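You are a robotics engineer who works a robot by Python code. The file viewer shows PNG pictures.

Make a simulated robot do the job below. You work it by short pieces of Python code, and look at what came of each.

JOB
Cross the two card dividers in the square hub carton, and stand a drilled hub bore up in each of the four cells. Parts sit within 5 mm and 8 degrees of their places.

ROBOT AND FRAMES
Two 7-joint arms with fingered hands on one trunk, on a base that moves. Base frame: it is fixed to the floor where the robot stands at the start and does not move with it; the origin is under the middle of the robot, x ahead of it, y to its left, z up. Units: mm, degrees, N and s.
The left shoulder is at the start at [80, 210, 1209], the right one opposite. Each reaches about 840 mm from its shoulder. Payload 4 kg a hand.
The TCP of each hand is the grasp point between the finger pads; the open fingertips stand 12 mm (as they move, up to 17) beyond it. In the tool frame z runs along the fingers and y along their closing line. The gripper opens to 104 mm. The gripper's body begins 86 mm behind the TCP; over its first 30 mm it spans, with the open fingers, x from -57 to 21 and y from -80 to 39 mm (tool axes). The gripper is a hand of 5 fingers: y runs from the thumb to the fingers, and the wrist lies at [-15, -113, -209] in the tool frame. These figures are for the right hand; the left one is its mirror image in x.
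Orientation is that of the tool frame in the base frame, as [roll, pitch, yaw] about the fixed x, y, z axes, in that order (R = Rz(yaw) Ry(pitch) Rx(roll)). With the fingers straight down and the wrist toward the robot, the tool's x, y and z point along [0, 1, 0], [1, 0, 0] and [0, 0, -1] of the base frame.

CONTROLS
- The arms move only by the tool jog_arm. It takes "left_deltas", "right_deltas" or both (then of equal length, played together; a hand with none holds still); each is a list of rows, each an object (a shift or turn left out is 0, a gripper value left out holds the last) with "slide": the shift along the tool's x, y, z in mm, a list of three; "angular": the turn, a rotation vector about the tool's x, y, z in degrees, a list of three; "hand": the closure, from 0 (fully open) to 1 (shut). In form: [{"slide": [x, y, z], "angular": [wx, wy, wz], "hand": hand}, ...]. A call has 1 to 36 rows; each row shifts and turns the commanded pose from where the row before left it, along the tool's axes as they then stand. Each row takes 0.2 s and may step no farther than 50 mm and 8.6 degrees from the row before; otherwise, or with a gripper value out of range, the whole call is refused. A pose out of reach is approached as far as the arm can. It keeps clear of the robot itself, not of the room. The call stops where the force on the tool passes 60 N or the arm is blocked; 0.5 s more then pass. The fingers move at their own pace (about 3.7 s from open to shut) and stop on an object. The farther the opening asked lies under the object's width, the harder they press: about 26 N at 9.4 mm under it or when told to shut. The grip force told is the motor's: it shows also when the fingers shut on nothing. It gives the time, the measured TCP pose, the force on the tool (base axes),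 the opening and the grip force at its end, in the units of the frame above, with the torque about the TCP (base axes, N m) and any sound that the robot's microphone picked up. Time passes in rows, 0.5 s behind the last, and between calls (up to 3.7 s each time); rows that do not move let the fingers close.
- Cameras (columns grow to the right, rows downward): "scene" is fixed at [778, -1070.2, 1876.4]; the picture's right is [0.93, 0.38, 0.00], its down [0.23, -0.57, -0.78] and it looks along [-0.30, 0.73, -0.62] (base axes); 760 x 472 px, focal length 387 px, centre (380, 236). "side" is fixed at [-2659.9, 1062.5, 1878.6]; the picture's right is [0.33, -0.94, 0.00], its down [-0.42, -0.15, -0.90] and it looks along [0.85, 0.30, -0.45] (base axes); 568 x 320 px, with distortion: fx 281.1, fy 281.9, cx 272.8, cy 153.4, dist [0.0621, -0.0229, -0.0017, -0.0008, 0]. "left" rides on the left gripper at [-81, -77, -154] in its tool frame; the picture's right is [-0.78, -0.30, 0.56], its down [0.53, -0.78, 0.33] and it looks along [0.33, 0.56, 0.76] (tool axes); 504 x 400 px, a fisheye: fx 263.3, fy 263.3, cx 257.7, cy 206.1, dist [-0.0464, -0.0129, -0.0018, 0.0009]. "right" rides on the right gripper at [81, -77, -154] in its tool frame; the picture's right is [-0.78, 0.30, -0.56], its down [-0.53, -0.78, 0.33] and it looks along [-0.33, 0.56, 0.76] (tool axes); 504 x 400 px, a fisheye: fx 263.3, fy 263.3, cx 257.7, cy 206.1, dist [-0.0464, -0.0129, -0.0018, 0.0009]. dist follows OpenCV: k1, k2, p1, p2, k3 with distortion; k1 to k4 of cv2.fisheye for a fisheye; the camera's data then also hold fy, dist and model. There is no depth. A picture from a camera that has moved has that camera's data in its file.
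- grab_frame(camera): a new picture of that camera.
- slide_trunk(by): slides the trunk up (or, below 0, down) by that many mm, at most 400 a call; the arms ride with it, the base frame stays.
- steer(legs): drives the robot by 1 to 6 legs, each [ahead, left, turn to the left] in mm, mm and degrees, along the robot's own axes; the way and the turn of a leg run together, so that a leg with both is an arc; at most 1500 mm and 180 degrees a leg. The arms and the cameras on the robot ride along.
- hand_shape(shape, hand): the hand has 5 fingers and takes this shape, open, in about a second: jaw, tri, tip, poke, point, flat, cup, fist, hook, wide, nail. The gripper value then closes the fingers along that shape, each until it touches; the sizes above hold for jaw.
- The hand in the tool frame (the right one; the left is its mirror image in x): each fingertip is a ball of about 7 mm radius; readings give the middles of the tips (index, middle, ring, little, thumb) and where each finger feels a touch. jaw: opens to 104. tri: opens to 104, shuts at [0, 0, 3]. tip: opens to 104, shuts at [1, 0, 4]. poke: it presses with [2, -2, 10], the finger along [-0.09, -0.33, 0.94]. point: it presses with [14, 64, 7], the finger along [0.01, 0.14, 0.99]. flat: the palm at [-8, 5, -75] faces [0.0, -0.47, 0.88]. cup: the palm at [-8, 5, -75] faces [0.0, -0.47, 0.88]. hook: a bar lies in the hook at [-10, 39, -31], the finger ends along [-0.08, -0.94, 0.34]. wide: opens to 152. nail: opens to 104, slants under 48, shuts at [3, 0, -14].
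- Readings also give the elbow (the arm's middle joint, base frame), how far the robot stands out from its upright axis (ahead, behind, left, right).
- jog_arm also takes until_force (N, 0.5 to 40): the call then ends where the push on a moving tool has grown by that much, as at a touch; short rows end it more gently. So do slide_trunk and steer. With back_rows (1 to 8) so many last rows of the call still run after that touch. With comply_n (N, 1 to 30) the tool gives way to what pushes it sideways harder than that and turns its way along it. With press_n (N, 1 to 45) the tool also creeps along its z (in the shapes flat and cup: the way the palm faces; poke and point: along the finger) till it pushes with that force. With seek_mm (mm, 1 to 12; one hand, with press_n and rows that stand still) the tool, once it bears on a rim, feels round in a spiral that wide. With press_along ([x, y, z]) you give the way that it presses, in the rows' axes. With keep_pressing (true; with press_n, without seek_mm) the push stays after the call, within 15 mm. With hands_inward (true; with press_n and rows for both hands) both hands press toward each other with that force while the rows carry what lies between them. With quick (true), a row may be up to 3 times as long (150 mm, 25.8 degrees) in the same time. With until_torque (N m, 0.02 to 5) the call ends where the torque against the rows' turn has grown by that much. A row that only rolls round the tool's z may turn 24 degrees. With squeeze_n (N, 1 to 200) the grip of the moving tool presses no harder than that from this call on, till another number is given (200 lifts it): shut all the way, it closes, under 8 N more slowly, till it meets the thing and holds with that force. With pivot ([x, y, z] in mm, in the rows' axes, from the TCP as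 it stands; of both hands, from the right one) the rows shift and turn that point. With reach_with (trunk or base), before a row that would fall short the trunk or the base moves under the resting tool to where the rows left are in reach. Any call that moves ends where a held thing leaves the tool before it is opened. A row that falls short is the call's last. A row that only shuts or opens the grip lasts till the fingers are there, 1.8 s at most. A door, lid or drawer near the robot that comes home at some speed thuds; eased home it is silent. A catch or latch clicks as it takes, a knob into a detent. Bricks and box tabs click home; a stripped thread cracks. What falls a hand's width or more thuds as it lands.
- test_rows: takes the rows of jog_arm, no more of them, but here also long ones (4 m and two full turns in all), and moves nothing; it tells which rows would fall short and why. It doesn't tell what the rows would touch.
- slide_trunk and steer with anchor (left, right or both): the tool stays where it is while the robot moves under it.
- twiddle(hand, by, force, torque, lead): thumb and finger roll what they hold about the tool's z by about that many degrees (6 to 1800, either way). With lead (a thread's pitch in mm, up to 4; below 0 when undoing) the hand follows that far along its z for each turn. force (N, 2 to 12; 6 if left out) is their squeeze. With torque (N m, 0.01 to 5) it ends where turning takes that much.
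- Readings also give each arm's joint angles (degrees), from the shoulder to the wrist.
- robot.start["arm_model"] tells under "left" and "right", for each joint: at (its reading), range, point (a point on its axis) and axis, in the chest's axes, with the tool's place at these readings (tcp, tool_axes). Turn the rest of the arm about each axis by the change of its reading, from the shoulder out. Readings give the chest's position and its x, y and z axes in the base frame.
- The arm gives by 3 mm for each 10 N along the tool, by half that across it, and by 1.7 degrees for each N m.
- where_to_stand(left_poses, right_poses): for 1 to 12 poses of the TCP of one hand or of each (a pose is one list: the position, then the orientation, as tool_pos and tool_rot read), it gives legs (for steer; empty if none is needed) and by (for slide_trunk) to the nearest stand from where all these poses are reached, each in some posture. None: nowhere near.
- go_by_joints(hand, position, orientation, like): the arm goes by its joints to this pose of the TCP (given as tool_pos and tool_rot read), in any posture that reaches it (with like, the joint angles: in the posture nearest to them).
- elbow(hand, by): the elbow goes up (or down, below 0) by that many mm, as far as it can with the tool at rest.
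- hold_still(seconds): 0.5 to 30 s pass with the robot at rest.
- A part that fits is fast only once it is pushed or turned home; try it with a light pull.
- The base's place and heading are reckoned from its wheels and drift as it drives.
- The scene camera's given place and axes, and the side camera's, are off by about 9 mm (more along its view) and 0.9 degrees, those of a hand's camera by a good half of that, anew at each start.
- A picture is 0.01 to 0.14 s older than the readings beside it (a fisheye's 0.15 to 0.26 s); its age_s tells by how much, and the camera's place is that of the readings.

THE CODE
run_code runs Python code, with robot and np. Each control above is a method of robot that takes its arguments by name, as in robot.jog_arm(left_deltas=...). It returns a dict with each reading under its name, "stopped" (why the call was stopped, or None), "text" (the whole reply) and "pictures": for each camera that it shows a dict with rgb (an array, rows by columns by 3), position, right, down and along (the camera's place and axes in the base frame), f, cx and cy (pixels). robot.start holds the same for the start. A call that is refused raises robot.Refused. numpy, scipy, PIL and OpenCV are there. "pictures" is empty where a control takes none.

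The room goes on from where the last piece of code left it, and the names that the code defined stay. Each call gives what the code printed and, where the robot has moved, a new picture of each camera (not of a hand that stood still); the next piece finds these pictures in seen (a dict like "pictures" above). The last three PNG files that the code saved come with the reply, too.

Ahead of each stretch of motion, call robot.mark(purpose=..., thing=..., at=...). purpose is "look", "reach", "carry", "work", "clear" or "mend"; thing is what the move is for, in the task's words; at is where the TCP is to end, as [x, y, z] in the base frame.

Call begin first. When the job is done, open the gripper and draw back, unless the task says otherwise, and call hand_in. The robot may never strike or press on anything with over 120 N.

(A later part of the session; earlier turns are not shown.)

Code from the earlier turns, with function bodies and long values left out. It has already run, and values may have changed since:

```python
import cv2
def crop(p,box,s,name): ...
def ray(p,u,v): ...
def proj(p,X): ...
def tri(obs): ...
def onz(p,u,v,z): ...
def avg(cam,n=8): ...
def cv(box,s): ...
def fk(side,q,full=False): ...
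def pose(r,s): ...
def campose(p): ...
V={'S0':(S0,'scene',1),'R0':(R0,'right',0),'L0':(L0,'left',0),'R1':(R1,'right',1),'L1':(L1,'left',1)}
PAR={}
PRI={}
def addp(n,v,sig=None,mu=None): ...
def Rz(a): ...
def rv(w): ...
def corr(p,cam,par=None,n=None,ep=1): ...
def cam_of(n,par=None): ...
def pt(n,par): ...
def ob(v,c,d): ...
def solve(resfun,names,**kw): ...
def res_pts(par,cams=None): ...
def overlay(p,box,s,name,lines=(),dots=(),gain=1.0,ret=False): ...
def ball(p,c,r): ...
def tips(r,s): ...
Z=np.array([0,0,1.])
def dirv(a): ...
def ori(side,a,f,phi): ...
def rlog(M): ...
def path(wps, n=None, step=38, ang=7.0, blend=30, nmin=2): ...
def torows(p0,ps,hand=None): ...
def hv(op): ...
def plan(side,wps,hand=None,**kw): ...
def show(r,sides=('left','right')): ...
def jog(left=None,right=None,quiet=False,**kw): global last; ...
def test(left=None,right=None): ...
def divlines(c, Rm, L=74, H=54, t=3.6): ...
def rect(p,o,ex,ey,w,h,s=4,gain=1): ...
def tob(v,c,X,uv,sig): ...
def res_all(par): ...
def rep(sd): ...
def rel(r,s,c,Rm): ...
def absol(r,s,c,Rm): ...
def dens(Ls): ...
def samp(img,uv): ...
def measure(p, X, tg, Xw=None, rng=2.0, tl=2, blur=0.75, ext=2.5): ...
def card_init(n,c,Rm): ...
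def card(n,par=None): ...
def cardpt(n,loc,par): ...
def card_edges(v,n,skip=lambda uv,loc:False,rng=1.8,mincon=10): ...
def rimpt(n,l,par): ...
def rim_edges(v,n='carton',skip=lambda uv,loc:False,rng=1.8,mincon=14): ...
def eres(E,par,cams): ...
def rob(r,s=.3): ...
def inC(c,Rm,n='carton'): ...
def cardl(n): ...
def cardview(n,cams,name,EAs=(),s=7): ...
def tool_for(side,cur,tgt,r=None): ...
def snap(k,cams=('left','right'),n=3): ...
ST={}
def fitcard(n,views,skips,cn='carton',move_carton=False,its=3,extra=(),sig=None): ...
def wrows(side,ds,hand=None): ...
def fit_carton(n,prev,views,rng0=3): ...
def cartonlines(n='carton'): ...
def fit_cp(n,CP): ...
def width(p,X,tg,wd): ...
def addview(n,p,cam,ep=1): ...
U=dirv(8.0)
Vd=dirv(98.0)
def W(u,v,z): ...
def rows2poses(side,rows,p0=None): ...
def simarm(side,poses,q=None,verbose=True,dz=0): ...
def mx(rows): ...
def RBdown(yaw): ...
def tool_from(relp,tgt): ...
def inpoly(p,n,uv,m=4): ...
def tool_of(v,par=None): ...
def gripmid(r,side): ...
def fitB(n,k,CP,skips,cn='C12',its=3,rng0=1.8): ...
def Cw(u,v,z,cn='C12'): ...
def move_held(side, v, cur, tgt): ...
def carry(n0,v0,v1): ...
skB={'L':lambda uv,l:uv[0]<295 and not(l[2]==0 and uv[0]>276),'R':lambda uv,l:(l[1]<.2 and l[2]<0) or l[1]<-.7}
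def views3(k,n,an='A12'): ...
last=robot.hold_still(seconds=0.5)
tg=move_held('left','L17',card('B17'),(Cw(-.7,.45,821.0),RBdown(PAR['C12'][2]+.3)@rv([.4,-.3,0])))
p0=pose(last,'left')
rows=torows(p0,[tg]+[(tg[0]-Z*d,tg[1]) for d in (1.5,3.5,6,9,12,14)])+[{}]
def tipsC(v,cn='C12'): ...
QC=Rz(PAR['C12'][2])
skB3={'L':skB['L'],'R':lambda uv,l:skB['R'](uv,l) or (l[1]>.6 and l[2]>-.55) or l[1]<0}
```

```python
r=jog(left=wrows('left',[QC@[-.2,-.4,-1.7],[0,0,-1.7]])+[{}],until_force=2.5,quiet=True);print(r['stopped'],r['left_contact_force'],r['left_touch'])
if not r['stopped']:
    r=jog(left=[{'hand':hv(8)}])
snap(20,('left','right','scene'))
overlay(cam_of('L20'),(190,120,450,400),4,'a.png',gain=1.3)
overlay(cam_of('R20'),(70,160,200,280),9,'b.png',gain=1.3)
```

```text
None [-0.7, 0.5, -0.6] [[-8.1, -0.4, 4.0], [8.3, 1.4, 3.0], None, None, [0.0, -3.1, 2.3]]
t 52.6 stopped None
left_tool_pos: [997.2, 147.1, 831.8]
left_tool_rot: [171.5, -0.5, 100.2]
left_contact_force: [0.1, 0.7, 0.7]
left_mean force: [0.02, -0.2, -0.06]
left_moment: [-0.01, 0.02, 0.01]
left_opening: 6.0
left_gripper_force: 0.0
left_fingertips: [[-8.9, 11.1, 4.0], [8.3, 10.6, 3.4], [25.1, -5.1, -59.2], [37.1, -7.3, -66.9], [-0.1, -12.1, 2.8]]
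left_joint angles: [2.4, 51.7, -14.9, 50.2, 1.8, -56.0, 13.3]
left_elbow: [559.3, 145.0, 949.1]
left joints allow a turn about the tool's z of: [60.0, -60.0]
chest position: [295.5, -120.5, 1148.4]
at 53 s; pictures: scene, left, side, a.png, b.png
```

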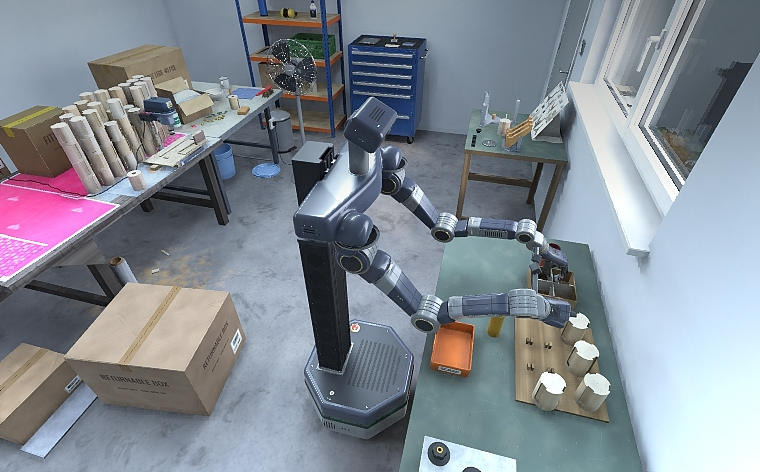

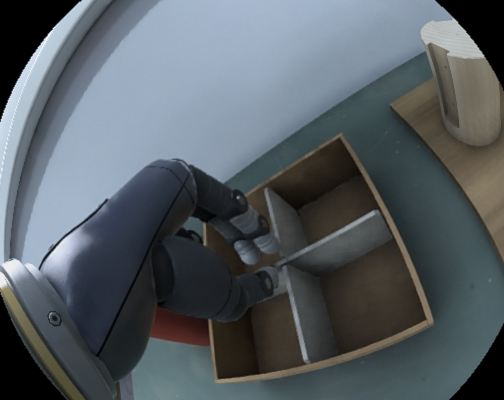

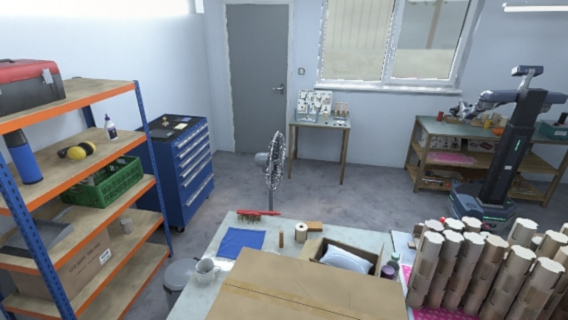

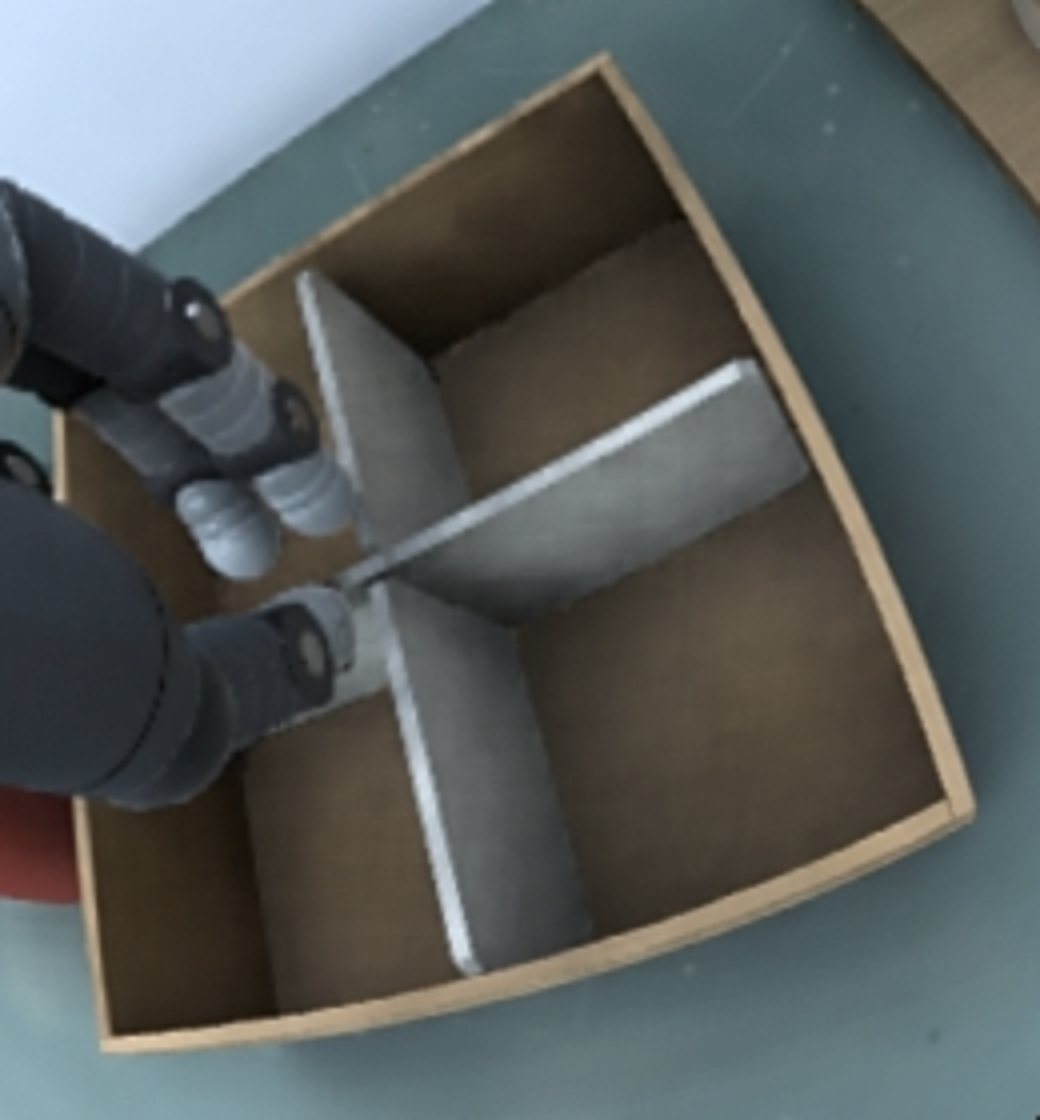

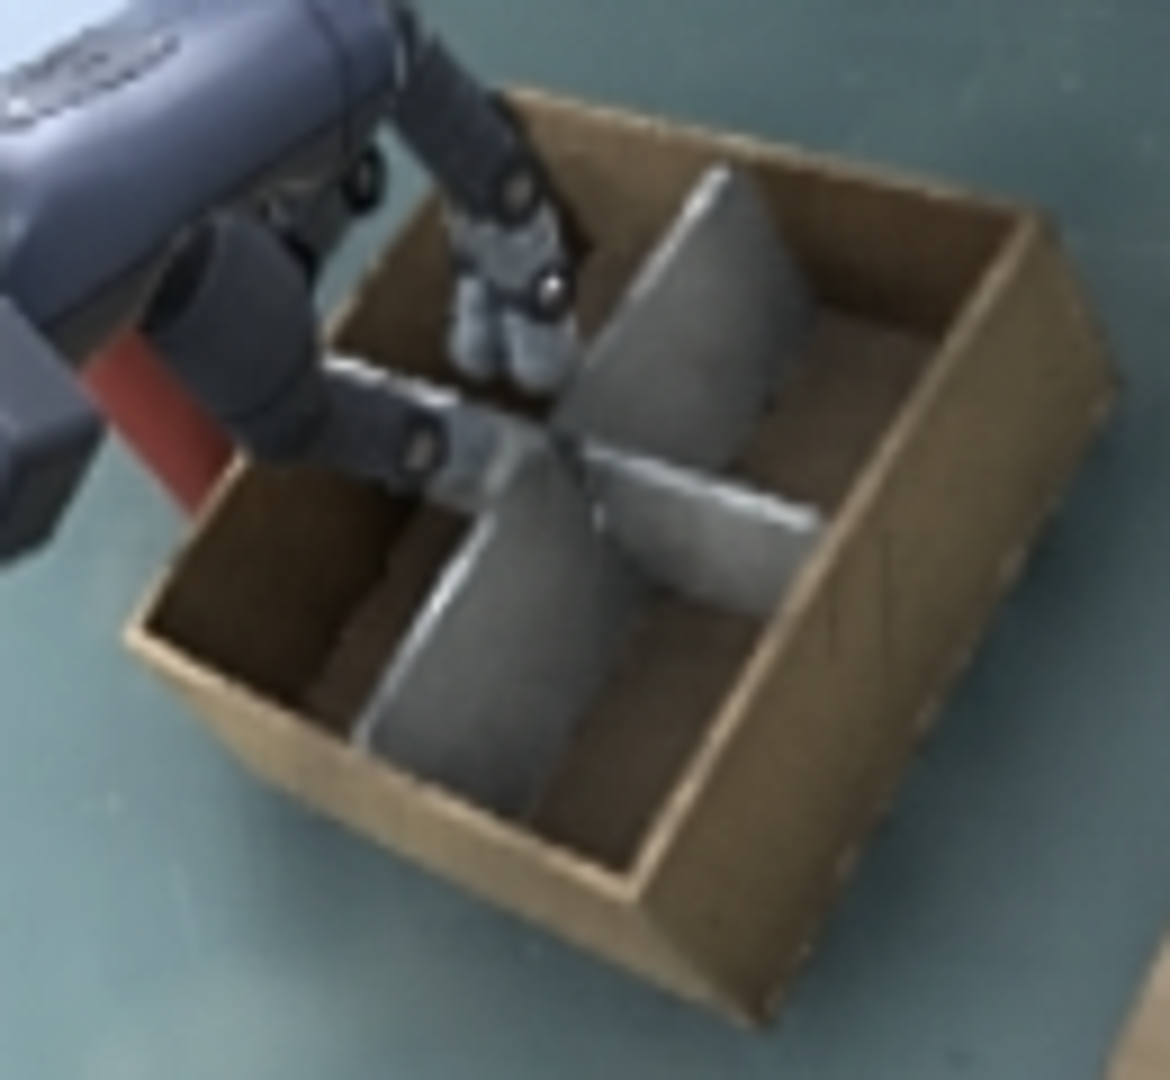

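```python
card_init('B20',Cw(-.6,.4,765.8),RBdown(PAR['C12'][2]+1));card_init('A20',*card('A12'))
fit_carton('C20','C12',['L20','R20'])
EA=fitcard('B20',['L20','R20'],{'L':lambda uv,l:l[1]<.1,'R':lambda uv,l:l[2]>-1 or -.5<l[1]<.1},'C20',sig=[3,.7,3,3,3,3])
EA=fitcard('A20',['L20','R20'],{'L':lambda uv,l:l[2]<0,'R':lambda uv,l:l[2]<0},'C20',sig=[3,.7,3,3,.3,3])
for k in ('A20','B20'):
    c_,R_=inC(*card(k),'C20');print(k,c_,np.degrees(R_))
SLOT={1:103,2:78,3:114,4:102};addp('hubr',[34.6])
def hub_top_edges(v,i,rng=2):
    p=cam_of(v);out=[]
    for k in range(3):
        for a in SLOT[i]+120*k+np.arange(26,95,8.5):
            X=pt('hub%d'%i,PAR)+PAR['hubr'][0]*dirv(a);m=measure(p,X,dirv(a+90),rng=rng,tl=1)
            if m and m[2]>18 and m[3]<m[2]*.15:
                col=samp(p['rgb'],proj(p,X-4*dirv(a)))[0]
                if col.min()>120: out.append((dirv(a),m[0],m[1]))
    return (v,lambda par,l=np.array([o[0] for o in out]):pt('hub%d'%i,par)+par['hubr'][0]*l,np.array([o[1] for o in out]),np.array([o[2] for o in out]))
HV=[('R1',(1,2,3,4)),('L1',(1,2)),('L2',(2,3,4)),('L3',(1,2,3,4)),('R4',(1,)),('R10',(1,)),('L12',(1,))]
for it in range(2):
    EH=[hub_top_edges(v,i) for v,I in HV for i in I];EH=[E for E in EH if len(E[2])]
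    cams={v:cam_of(v) for v,_ in HV}
    s,sd=solve(lambda par:np.concatenate([rob(eres(E,par,cams)) for E in EH]),['hub1','hub2','hub3','hub4','hubz','hubr'])
rep(sd);print([(E[0],len(E[2]),round(float(np.median(abs(eres(E,PAR,cams)))),2)) for E in EH])
def hublines(c,Rm,slots=True):
    # c: centre of the slotted (unbored) end; Rm: x to a slot, z out of that end
    R_=PAR['hubr'][0];a=np.radians(np.linspace(0,360,73));o=[]
    for z in (0,-HH): o.append(c+np.stack([R_*np.cos(a),R_*np.sin(a),a*0+z],1)@Rm.T)
    if slots:
        for k in range(3):
            q=np.array([[33.2,-10,0],[33.2,-10,-80],[33.2,10,-80],[33.2,10,0],[29.5,10,0],[29.5,-10,0],[33.2,-10,0]]);o+=dens([c+q@Rz(120*k).T@Rm.T])
    return o
HH=95
hl=sum([hublines(pt('hub%d'%i,PAR),Rz(SLOT[i])) for i in range(1,5)],[])
overlay(cam_of('L3'),(90,30,490,230),3,'a.png',hl);overlay(cam_of('R10'),(150,70,400,220),5,'b.png',hl)
```

```text
C20 [1000.83  135.15    5.64] [0.59 0.57 0.13] [('L20', 51, 0.1), ('R20', 43, 0.06)]
[('L20', 29, 0.07), ('R20', 16, 0.06), ('L20', 52, 0.1), ('R20', 44, 0.06)]
B20 [ 2.7   1.06 -0.2   0.7   2.    0.1 ] [0.93 0.35 2.24 0.62 0.4  0.37]
n_L20 [-0.1  -0.15 -0.24 -0.03 -0.03  0.07] [0.34 0.28 0.15 0.08 0.09 0.07]
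n_R20 [-0.04  0.1   0.17 -0.07  0.02 -0.04] [0.51 0.51 0.53 0.08 0.07 0.1 ]
[('L20', 19, 0.07), ('R20', 17, 0.05), ('L20', 51, 0.1), ('R20', 45, 0.05)]
A20 [-0.37  0.    0.06  0.01 -0.   -0.15] [0.52 0.7  0.9  0.85 0.3  0.49]
n_L20 [-0.13 -0.14 -0.24 -0.03 -0.02  0.07] [0.34 0.29 0.15 0.08 0.09 0.07]
n_R20 [-0.04  0.1   0.18 -0.07  0.02 -0.04] [0.51 0.52 0.53 0.08 0.07 0.1 ]
A20 [ -2.04   0.38 819.61] [[ -0.96 -57.29   0.01]
 [ 57.29  -0.96   0.01]
 [ -0.01   0.01  57.3 ]]
B20 [  0.93  -0.4  766.  ] [[ 57.25   0.92   1.99]
 [  0.9  -57.28   0.73]
 [  2.    -0.7  -57.26]]
hub1 [1075.64  -68.29] [0.17 0.11]
hub2 [1099.47 -180.65] [0.24 0.12]
hub3 [1126.76 -288.56] [0.27 0.18]
hub4 [1010.02 -332.75] [0.16 0.17]
hubz [865.31] [0.14]
hubr [34.87] [0.05]
[('R1', 26, 0.21), ('R1', 27, 0.18), ('R1', 26, 0.12), ('R1', 27, 0.12), ('L1', 26, 0.32), ('L1', 25, 0.25), ('L2', 26, 0.13), ('L2', 26, 0.08), ('L2', 27, 0.17), ('L3', 26, 0.19), ('L3', 26, 0.16), ('L3', 25, 0.15), ('L3', 27, 0.3), ('R4', 27, 0.19), ('R10', 27, 0.21), ('L12', 27, 0.49)]
at 53 s; pictures: a.png, b.png
```

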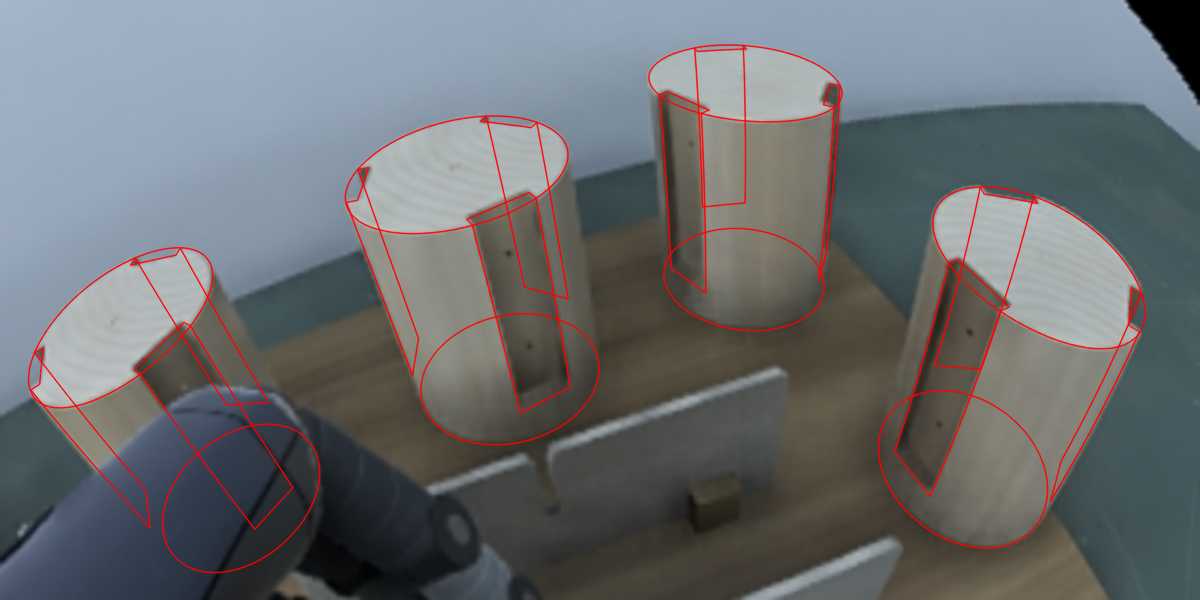

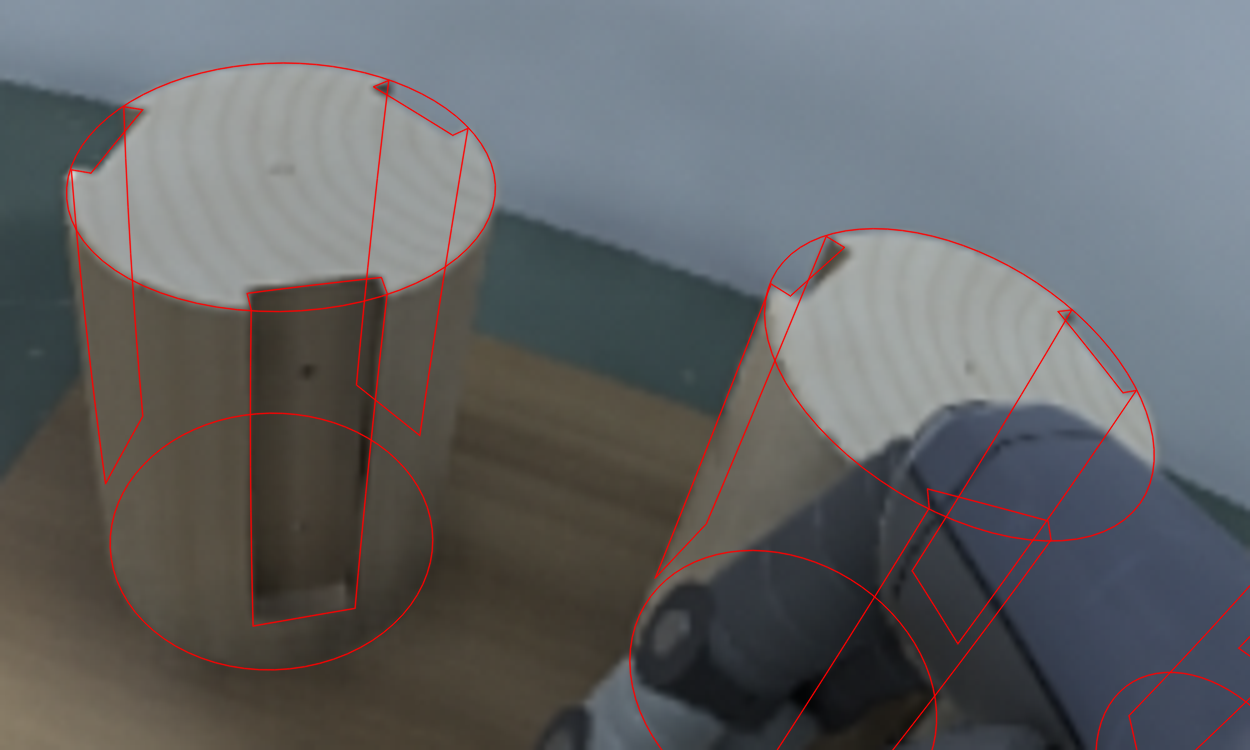

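```python
HH=94.5;PHL=35;FH=35;DEP=16
fH=np.cos(np.radians(FH))*U+np.sin(np.radians(FH))*Z;HC=W(630,0,1020)
LHo=ori('left',-Vd,fH,PHL);LPRE=HC+Vd*(HH/2+36)-2*fH
def grasp_pose(i,psi,phi):
    f=dirv(psi);return pt('hub%d'%i,PAR)-DEP*Z-2*f,ori('right',-Z,f,phi)
def slerp(A,B,t): return A@rv(rlog(A.T@B)*t)
def both(lw,rw,lh=None,rh=None,blend=22,tail=0,n=None):
    n=n or max(len(plan('left',lw,blend=blend)),len(plan('right',rw,blend=blend)))
    lr=plan('left',lw,lh,blend=blend,n=n)+[{}]*tail;rr=plan('right',rw,rh,blend=blend,n=n)+[{}]*tail
    print(mx(lr),mx(rr));simarm('left',rows2poses('left',lr));simarm('right',rows2poses('right',rr))
    tt=robot.test_rows(left_deltas=lr,right_deltas=rr)['text'];ok=tt.startswith('every row');print(tt.split('\n')[0] if ok else tt)
    return lr,rr,ok
pG,TG=grasp_pose(1,39,40)
tl,Tl=pose(last,'left');tr,Tr=pose(last,'right')
lr,rr,ok=both([(tl+50*Z,slerp(Tl,LHo,.05)),(LPRE+40*Vd,LHo)],[(pG+55*Z,TG),(pG,TG)],hv(88),hv(86),tail=1)
for a,b in list(zip(rows2poses('left',lr),rows2poses('right',rr)))[::2]:
    def body(side,p,R):
        sx=1 if side=='right' else -1
        q=np.array([[0,50,0],[0,-50,0],[-15,30,-70],[-15,-30,-100],[-15,-70,-155],[-15,-113,-209],[81,-77,-165],[35,-90,-175]])*[sx,1,1];return q@R.T+p
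    A_,B_=body('left',*a),body('right',*b);D=np.linalg.norm(A_[:,None]-B_[None],axis=2);print(round(D.min()),np.unravel_index(D.argmin(),D.shape),b[0])
```

```text
(22, np.float64(28.6), np.float64(7.0)) (22, np.float64(18.9), np.float64(3.5))
left err 0.0 tube clr 66 elbow z 890 wrist z 1036 
  min [-13.  34. -14.  50.   3. -84.  13.] max [  4.  57.  35.  88.  48. -58.  92.] end [-13.  34.  35.  88.  48. -77.  92.]
right err 0.0 tube clr 72 elbow z 934 wrist z 1000 
  min [-19.  48.   2.  32. -39. -84.  13.] max [  2.  60.   9.  72.  30. -51. 104.] end [-19.  59.   2.  32. -39. -51. 104.]
every row is in reach
212 (np.int64(6), np.int64(1)) [ 961.23 -152.27  968.8 ]
238 (np.int64(6), np.int64(1)) [ 973.32 -143.41  961.89]
251 (np.int64(1), np.int64(1)) [ 986.98 -133.4   954.08]
223 (np.int64(1), np.int64(1)) [1000.64 -123.38  946.27]
203 (np.int64(1), np.int64(1)) [1014.31 -113.36  938.47]
194 (np.int64(1), np.int64(1)) [1027.97 -103.35  930.66]
196 (np.int64(1), np.int64(1)) [1041.64  -93.33  922.85]
185 (np.int64(0), np.int64(1)) [1055.3   -83.31  915.04]
162 (np.int64(1), np.int64(7)) [1068.97  -73.3   906.33]
158 (np.int64(1), np.int64(7)) [1074.08  -69.55  871.17]
150 (np.int64(0), np.int64(7)) [1074.08  -69.55  849.31]
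at 53 s; pictures: scene, side
```

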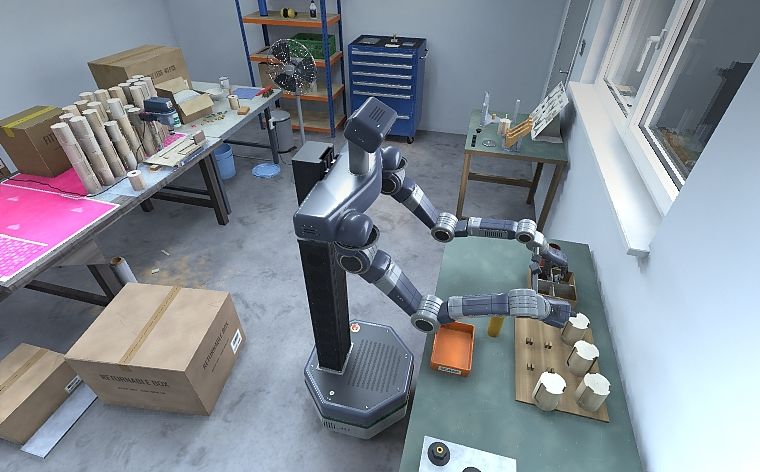

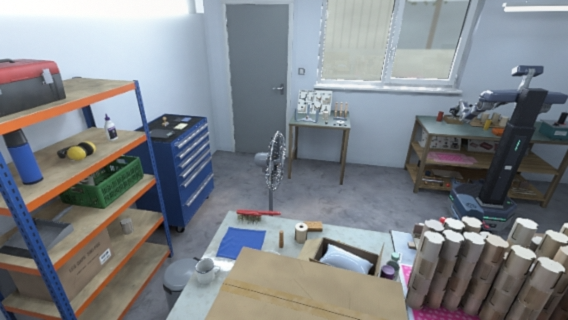

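```python
lr,rr,ok=both([(tl+50*Z,slerp(Tl,LHo,.05)),(LPRE+40*Vd,LHo)],[(pG+64*Z,TG),(pG,TG)],[None]*2+[hv(88)]*19,hv(86),tail=1,n=21)
robot.mark(purpose="reach",thing="first drilled hub",at=[float(x) for x in pG])
r=jog(lr,rr)
snap(21)
hl=hublines(pt('hub1',PAR),Rz(SLOT[1]));p=cam_of('R21')
overlay(p,(150,120,430,400),4,'a.png',hl+[ball(p,x,7) for x in tips(last,'right')[[0,1,4]]])
print(tips(last,'right')-pt('hub1',PAR))
```

```text
(22, np.float64(28.6), np.float64(7.0)) (22, np.float64(19.4), np.float64(3.6))
left err 0.0 tube clr 66 elbow z 890 wrist z 1036 
  min [-13.  34. -14.  50.   3. -84.  13.] max [  4.  57.  35.  88.  48. -58.  92.] end [-13.  34.  35.  88.  48. -77.  92.]
right err 0.0 tube clr 72 elbow z 935 wrist z 1000 
  min [-19.  49.   2.  32. -39. -84.  13.] max [  2.  60.   9.  72.  30. -51. 104.] end [-19.  59.   2.  32. -39. -51. 104.]
every row is in reach
t 57.8 stopped None
left_tool_pos: [901.1, 88.2, 1017.8]
left_tool_rot: [-68.2, 28.1, -131.6]
left_contact_force: [-0.3, 0.7, 0.6]
left_moment: [-0.01, -0.02, -0.04]
left_opening: 88.2
left_gripper_force: 0.0
left_fingertips: [[-8.5, 51.7, 2.9], [9.0, 49.9, 3.8], [24.8, -6.9, -55.4], [36.5, -8.6, -62.0], [0.8, -52.0, 2.5]]
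left_joint angles: [-12.5, 33.0, 33.3, 88.7, 48.3, -76.4, 92.1]
left_elbow: [488.9, 74.2, 891.0]
right_tool_pos: [1074.0, -70.4, 851.7]
right_tool_rot: [179.7, -40.1, 39.1]
right_contact_force: [-0.5, 0.5, -0.1]
right_moment: [0.0, 0.04, 0.02]
right_opening: 86.8
right_gripper_force: 0.0
right_fingertips: [[8.7, 50.0, 4.4], [-9.1, 50.1, 3.9], [-24.9, -6.8, -56.2], [-37.2, -7.8, -61.6], [-0.8, -51.2, 3.2]]
right_joint angles: [-19.1, 58.2, 1.6, 33.5, -38.9, -51.8, 104.3]
right_elbow: [616.1, -206.7, 974.0]
left joints allow a turn about the tool's z of: [60.0, -110.0]
right joints allow a turn about the tool's z of: [30.0, -70.0]
chest position: [293.9, -120.5, 1149.8]
[[ 37.15 -35.05 -11.17]
 [ 26.39 -43.92 -22.25]
 [-48.96 -31.44  13.31]
 [-59.61 -38.76   9.52]
 [-32.66  38.63 -16.78]]
at 58 s; pictures: scene, right, left, side, a.png
```

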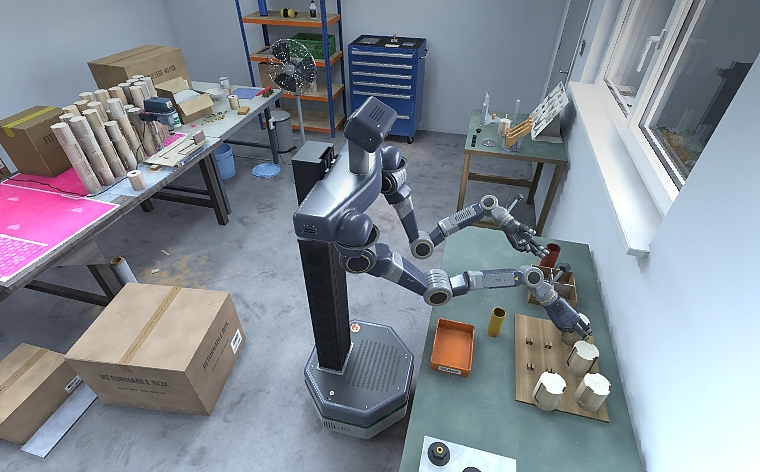

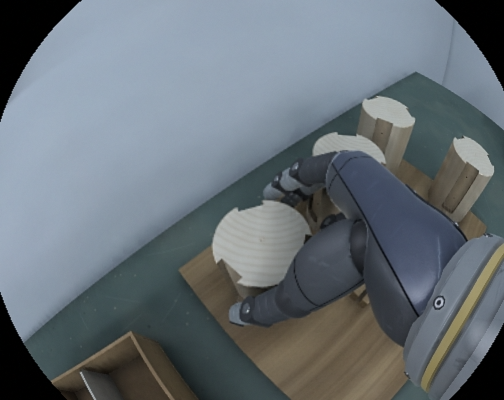

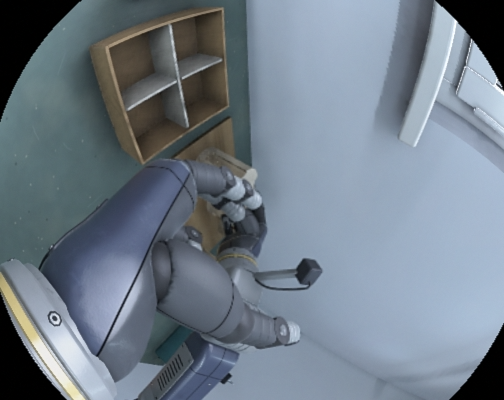

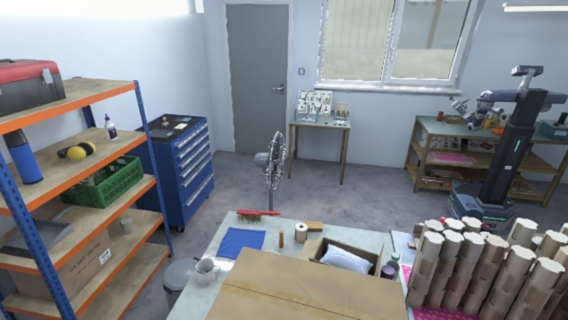

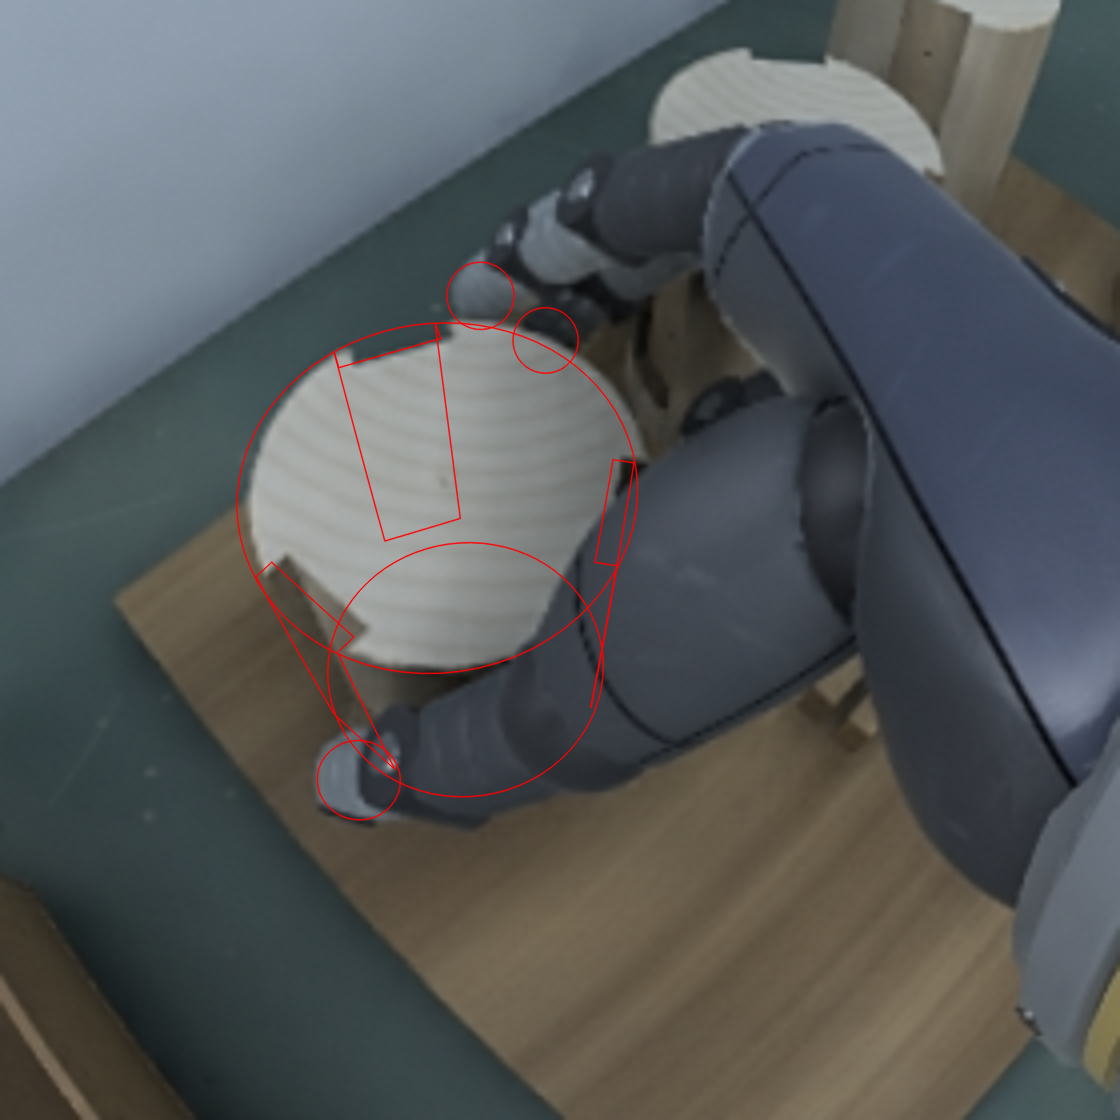

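```python
def hub_edges(v,n,skip=lambda uv,loc:False,rng=2.0,parts='ABS',mincon=12):
    # A: slotted end (z=0), B: bored end (z=-HH), S: side outlines
    p=cam_of(v);c,Rm=card(n);R_=PAR['hubr'][0];cl_=Rm.T@(p['position']-c);out=[]
    az=np.degrees(np.arctan2(cl_[1],cl_[0]));d=np.hypot(*cl_[:2]);ha=np.degrees(np.arccos(min(1,R_/d)))
    inslot=lambda a,m=22:abs((a+60)%120-60)<m
    S=[]
    for a in np.arange(0,360,7.5):
        front=abs((a-az+180)%360-180)<ha-6
        if 'A' in parts and not inslot(a) and (cl_[2]>0 or front): S.append((R_*dirv(a),dirv(a+90)))
        if 'B' in parts and (cl_[2]<-HH or front): S.append((R_*dirv(a)-HH*Z,dirv(a+90)))
    if 'S' in parts and ha>12:
        for a in (az-ha,az+ha):
            o=(a+60)%120-60
            if abs(o)<16.7: a=a-o+np.sign(o)*16.7
            for z in np.arange(8,HH-16,7): S.append((R_*dirv(a)-z*Z,Z))
    for loc,tg in S:
        X=c+Rm@loc
        if skip(proj(p,X)[0],loc): continue
        m=measure(p,X,Rm@tg,rng=rng,tl=1.5)
        if m and m[2]>mincon and m[3]<m[2]*.16: out.append((loc,m[0],m[1]))
    def fn(par,l=np.array([o[0] for o in out])):
        c,Rm=card(n,par);return c+l@Rm.T
    return (v,fn,np.array([o[1] for o in out]),np.array([o[2] for o in out]))
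RHAND=np.array([(228,305),(250,293),(276,283),(290,258),(310,232),(330,215),(322,190),(330,150),(380,150),(504,230),(504,400),(400,400),(400,345),(360,285),(290,322),(245,332),(226,325)],np.float32)
def inhand(side,uv,m=3):
    q=(float(uv[0]),float(uv[1])) if side=='right' else (float(517-uv[0]),float(uv[1]-12))
    return cv2.pointPolygonTest(RHAND,q,True)>-m
def centre_on(i,v,psi,phi):
    n='H%d_%s'%(i,v);card_init(n,pt('hub%d'%i,PAR),Rz(SLOT[i]));PRI[n]=(np.zeros(6),np.array([3,3,2,.01,.01,.01]))
    for rg in (4,2,1.8):
        E=hub_edges(v,n,lambda uv,l:inhand('right',uv),rg,'A',25);cams={v:cam_of(v)}
        s,sd=solve(lambda par:rob(eres(E,par,cams),rg/5),[n])
    print(n,PAR[n],sd[n],len(E[2]),np.median(abs(eres(E,PAR,cams))))
    t,T=tool_of(v);f=dirv(psi);d=card(n)[0]-DEP*Z-2*f-t;print('shift',d);return n,d
n1,d=centre_on(1,'R21',39,40)
r=jog(right=wrows('right',[d],hv(78))+[{'hand':1.0}],squeeze_n=14)
snap(22,('right',))
H_t=(tool_of('R21')[1].T@(DEP*Z+2*dirv(39)),tool_of('R21')[1].T@Rz(SLOT[1]))
t,T=tool_of('R22');overlay(cam_of('R22'),(150,120,430,400),4,'a.png',hublines(t+T@H_t[0],T@H_t[1]))
```

```text
H1_R21 [-1.99  1.15 -0.33  0.    0.    0.  ] [0.26 0.37 0.54 0.01 0.01 0.01] 24 0.14130770031692194
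shift [-1.82 -1.43 -1.96]
t 59.7 stopped None
right_tool_pos: [1072.0, -71.1, 848.5]
right_tool_rot: [179.9, -40.1, 39.0]
right_contact_force: [-0.4, -0.3, 0.0]
right_moment: [0.01, -0.02, -0.01]
right_opening: 65.0
right_gripper_force: 13.8
right_fingertips: [[9.1, 37.3, 4.7], [-9.3, 36.0, 3.2], [-25.5, -7.4, -61.2], [-36.0, -7.8, -66.5], [-0.6, -42.4, 3.2]]
right_touch: [[8.1, 31.9, 3.2], [-8.7, 32.0, 3.4], -, -, [0.7, -37.5, 4.6]]
right_joint angles: [-19.1, 57.3, 1.7, 34.5, -38.7, -52.0, 103.9]
right_elbow: [617.3, -208.5, 970.5]
right joints allow a turn about the tool's z of: [30.0, -70.0]
chest position: [294.0, -120.6, 1149.8]
at 60 s; pictures: scene, right, side, a.png
```

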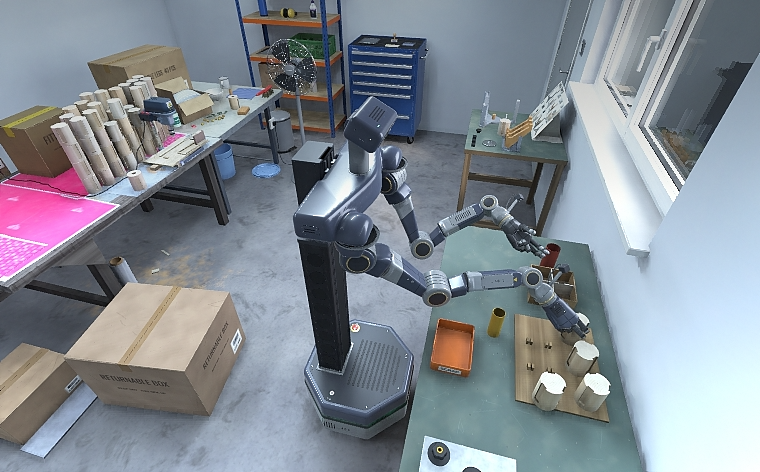

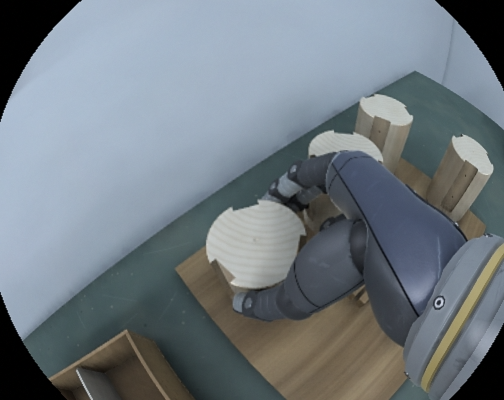

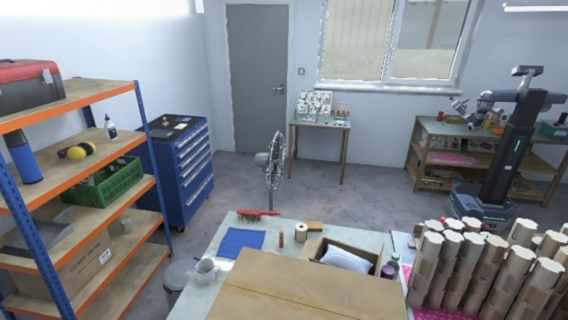

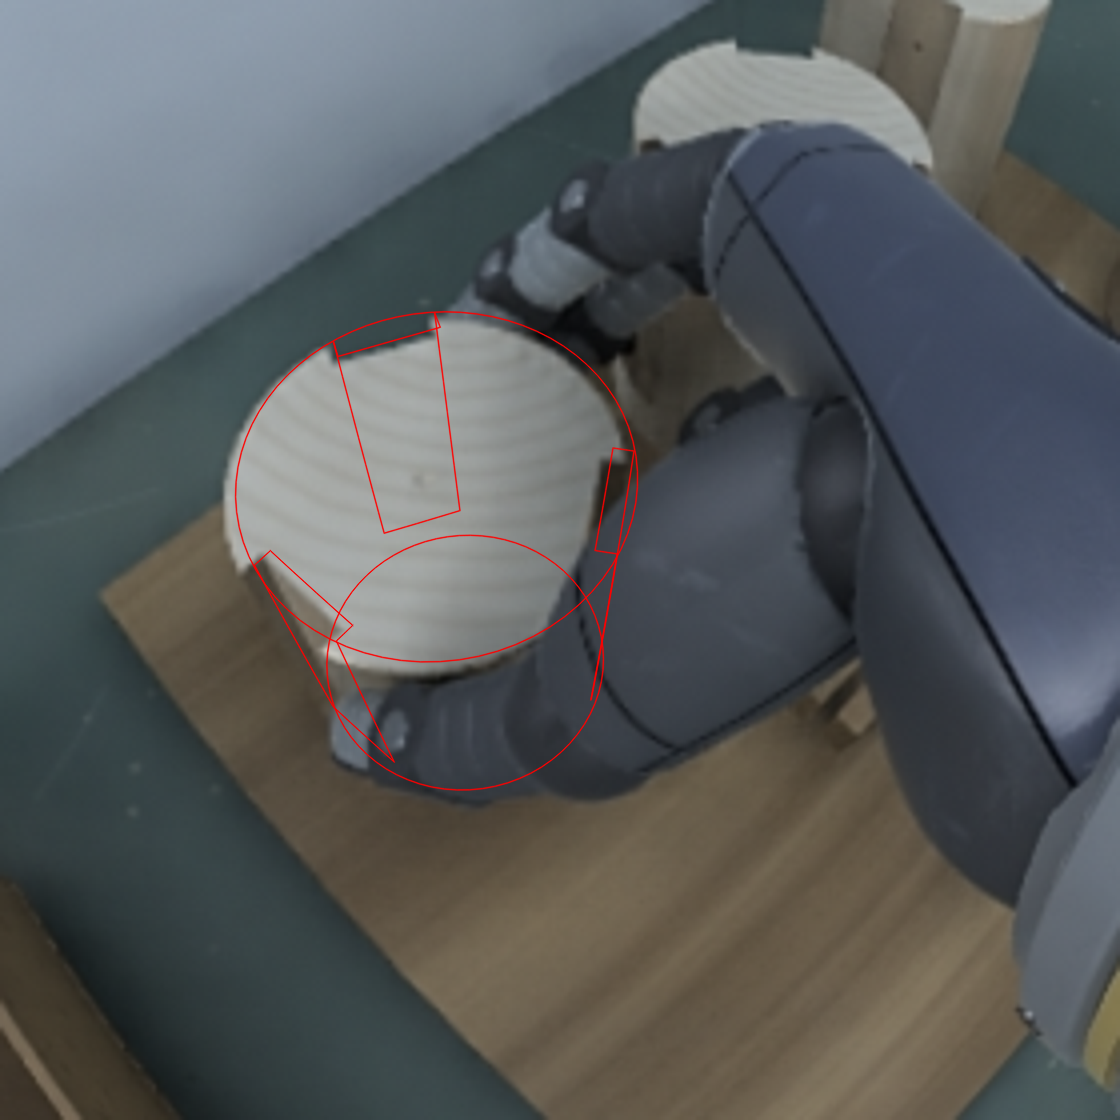

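```python
def to_pass(phi,lift=70,extra=None):
    RHo=ori('right',Vd,fH,phi);pR=HC-Vd*(HH/2-DEP)-2*fH+2.5*RHo[:,1]
    tr,Tr=pose(last,'right');tl,Tl=pose(last,'left')
    rw=[(tr+lift*Z,slerp(Tr,RHo,.03)),(pR,RHo)]
    lr,rr,ok=both([(LPRE+2.5*LHo[:,1],LHo)],rw,tail=2)
    return lr,rr,ok,pR
lr,rr,ok,pR=to_pass(40)
if ok:
    robot.mark(purpose="carry",thing="first drilled hub",at=[float(x) for x in pR])
    r=jog(lr,rr)
    snap(23,('left','right','scene'))
    t,T=tool_of('R23');card_init('H23',t+T@(H_t[0]+[0,-2.5,0]),T@H_t[1])
    def hviews(k,n):
        overlay(cam_of('L%d'%k),(170,130,430,400),4,'a.png',hublines(*card(n)))
        overlay(cam_of('R%d'%k),(130,130,390,400),4,'b.png',hublines(*card(n)))
    hviews(23,'H23')
```

```text
(18, np.float64(2.8), np.float64(0.0)) (18, np.float64(31.3), np.float64(6.9))
left err 0.0 tube clr 173 elbow z 887 wrist z 1034 
  min [-18.  32.  32.  88.  46. -76.  92.] max [-12.  33.  33.  89.  48. -71.  95.] end [-18.  32.  32.  89.  46. -71.  95.]
right err 0.0 tube clr 77 elbow z 883 wrist z 1013 
  min [-31.  30.   2.  35. -38. -66.  91.] max [-19.  60.  37.  91.  39. -53. 102.] end [-31.  30.  37.  91.  39. -60. 101.]
every row is in reach
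t 63.4 stopped None
left_tool_pos: [909.5, 47.8, 1016.4]
left_tool_rot: [-68.2, 28.2, -131.6]
left_contact_force: [0.4, -0.3, 0.7]
left_mean force: [0.15, -0.05, -0.03]
left_moment: [0.0, -0.04, -0.02]
left_opening: 88.2
left_gripper_force: 0.1
left_fingertips: [[-8.5, 51.7, 2.9], [9.0, 49.9, 3.8], [24.8, -6.9, -55.4], [36.5, -8.6, -62.0], [0.8, -52.0, 2.5]]
left_joint angles: [-17.6, 31.8, 31.7, 89.7, 45.8, -71.0, 95.2]
left_elbow: [482.0, 64.4, 885.6]
right_tool_pos: [923.2, -66.5, 1017.2]
right_tool_rot: [-65.8, -26.0, -37.8]
right_contact_force: [-0.3, 0.0, -2.5]
right_mean force: [0.3, 0.38, -1.8]
right_moment: [-0.07, -0.02, 0.01]
right_opening: 64.8
right_gripper_force: 14.2
right_fingertips: [[8.3, 36.9, 4.3], [-9.3, 36.0, 3.2], [-24.2, -4.5, -66.3], [-38.1, -5.3, -70.2], [-1.0, -43.9, 3.3]]
right_touch: [[7.8, 32.3, 4.5], [-7.4, 31.4, 4.0], -, -, [0.7, -36.9, 3.7]]
right_joint angles: [-31.0, 29.4, 36.6, 92.5, 39.3, -60.2, 101.8]
right_elbow: [494.7, -224.8, 879.4]
left joints allow a turn about the tool's z of: [50.0, -130.0]
right joints allow a turn about the tool's z of: [140.0, -40.0]
chest position: [293.6, -120.8, 1149.8]
at 63 s; pictures: scene, right, left, side, a.png, b.png
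```

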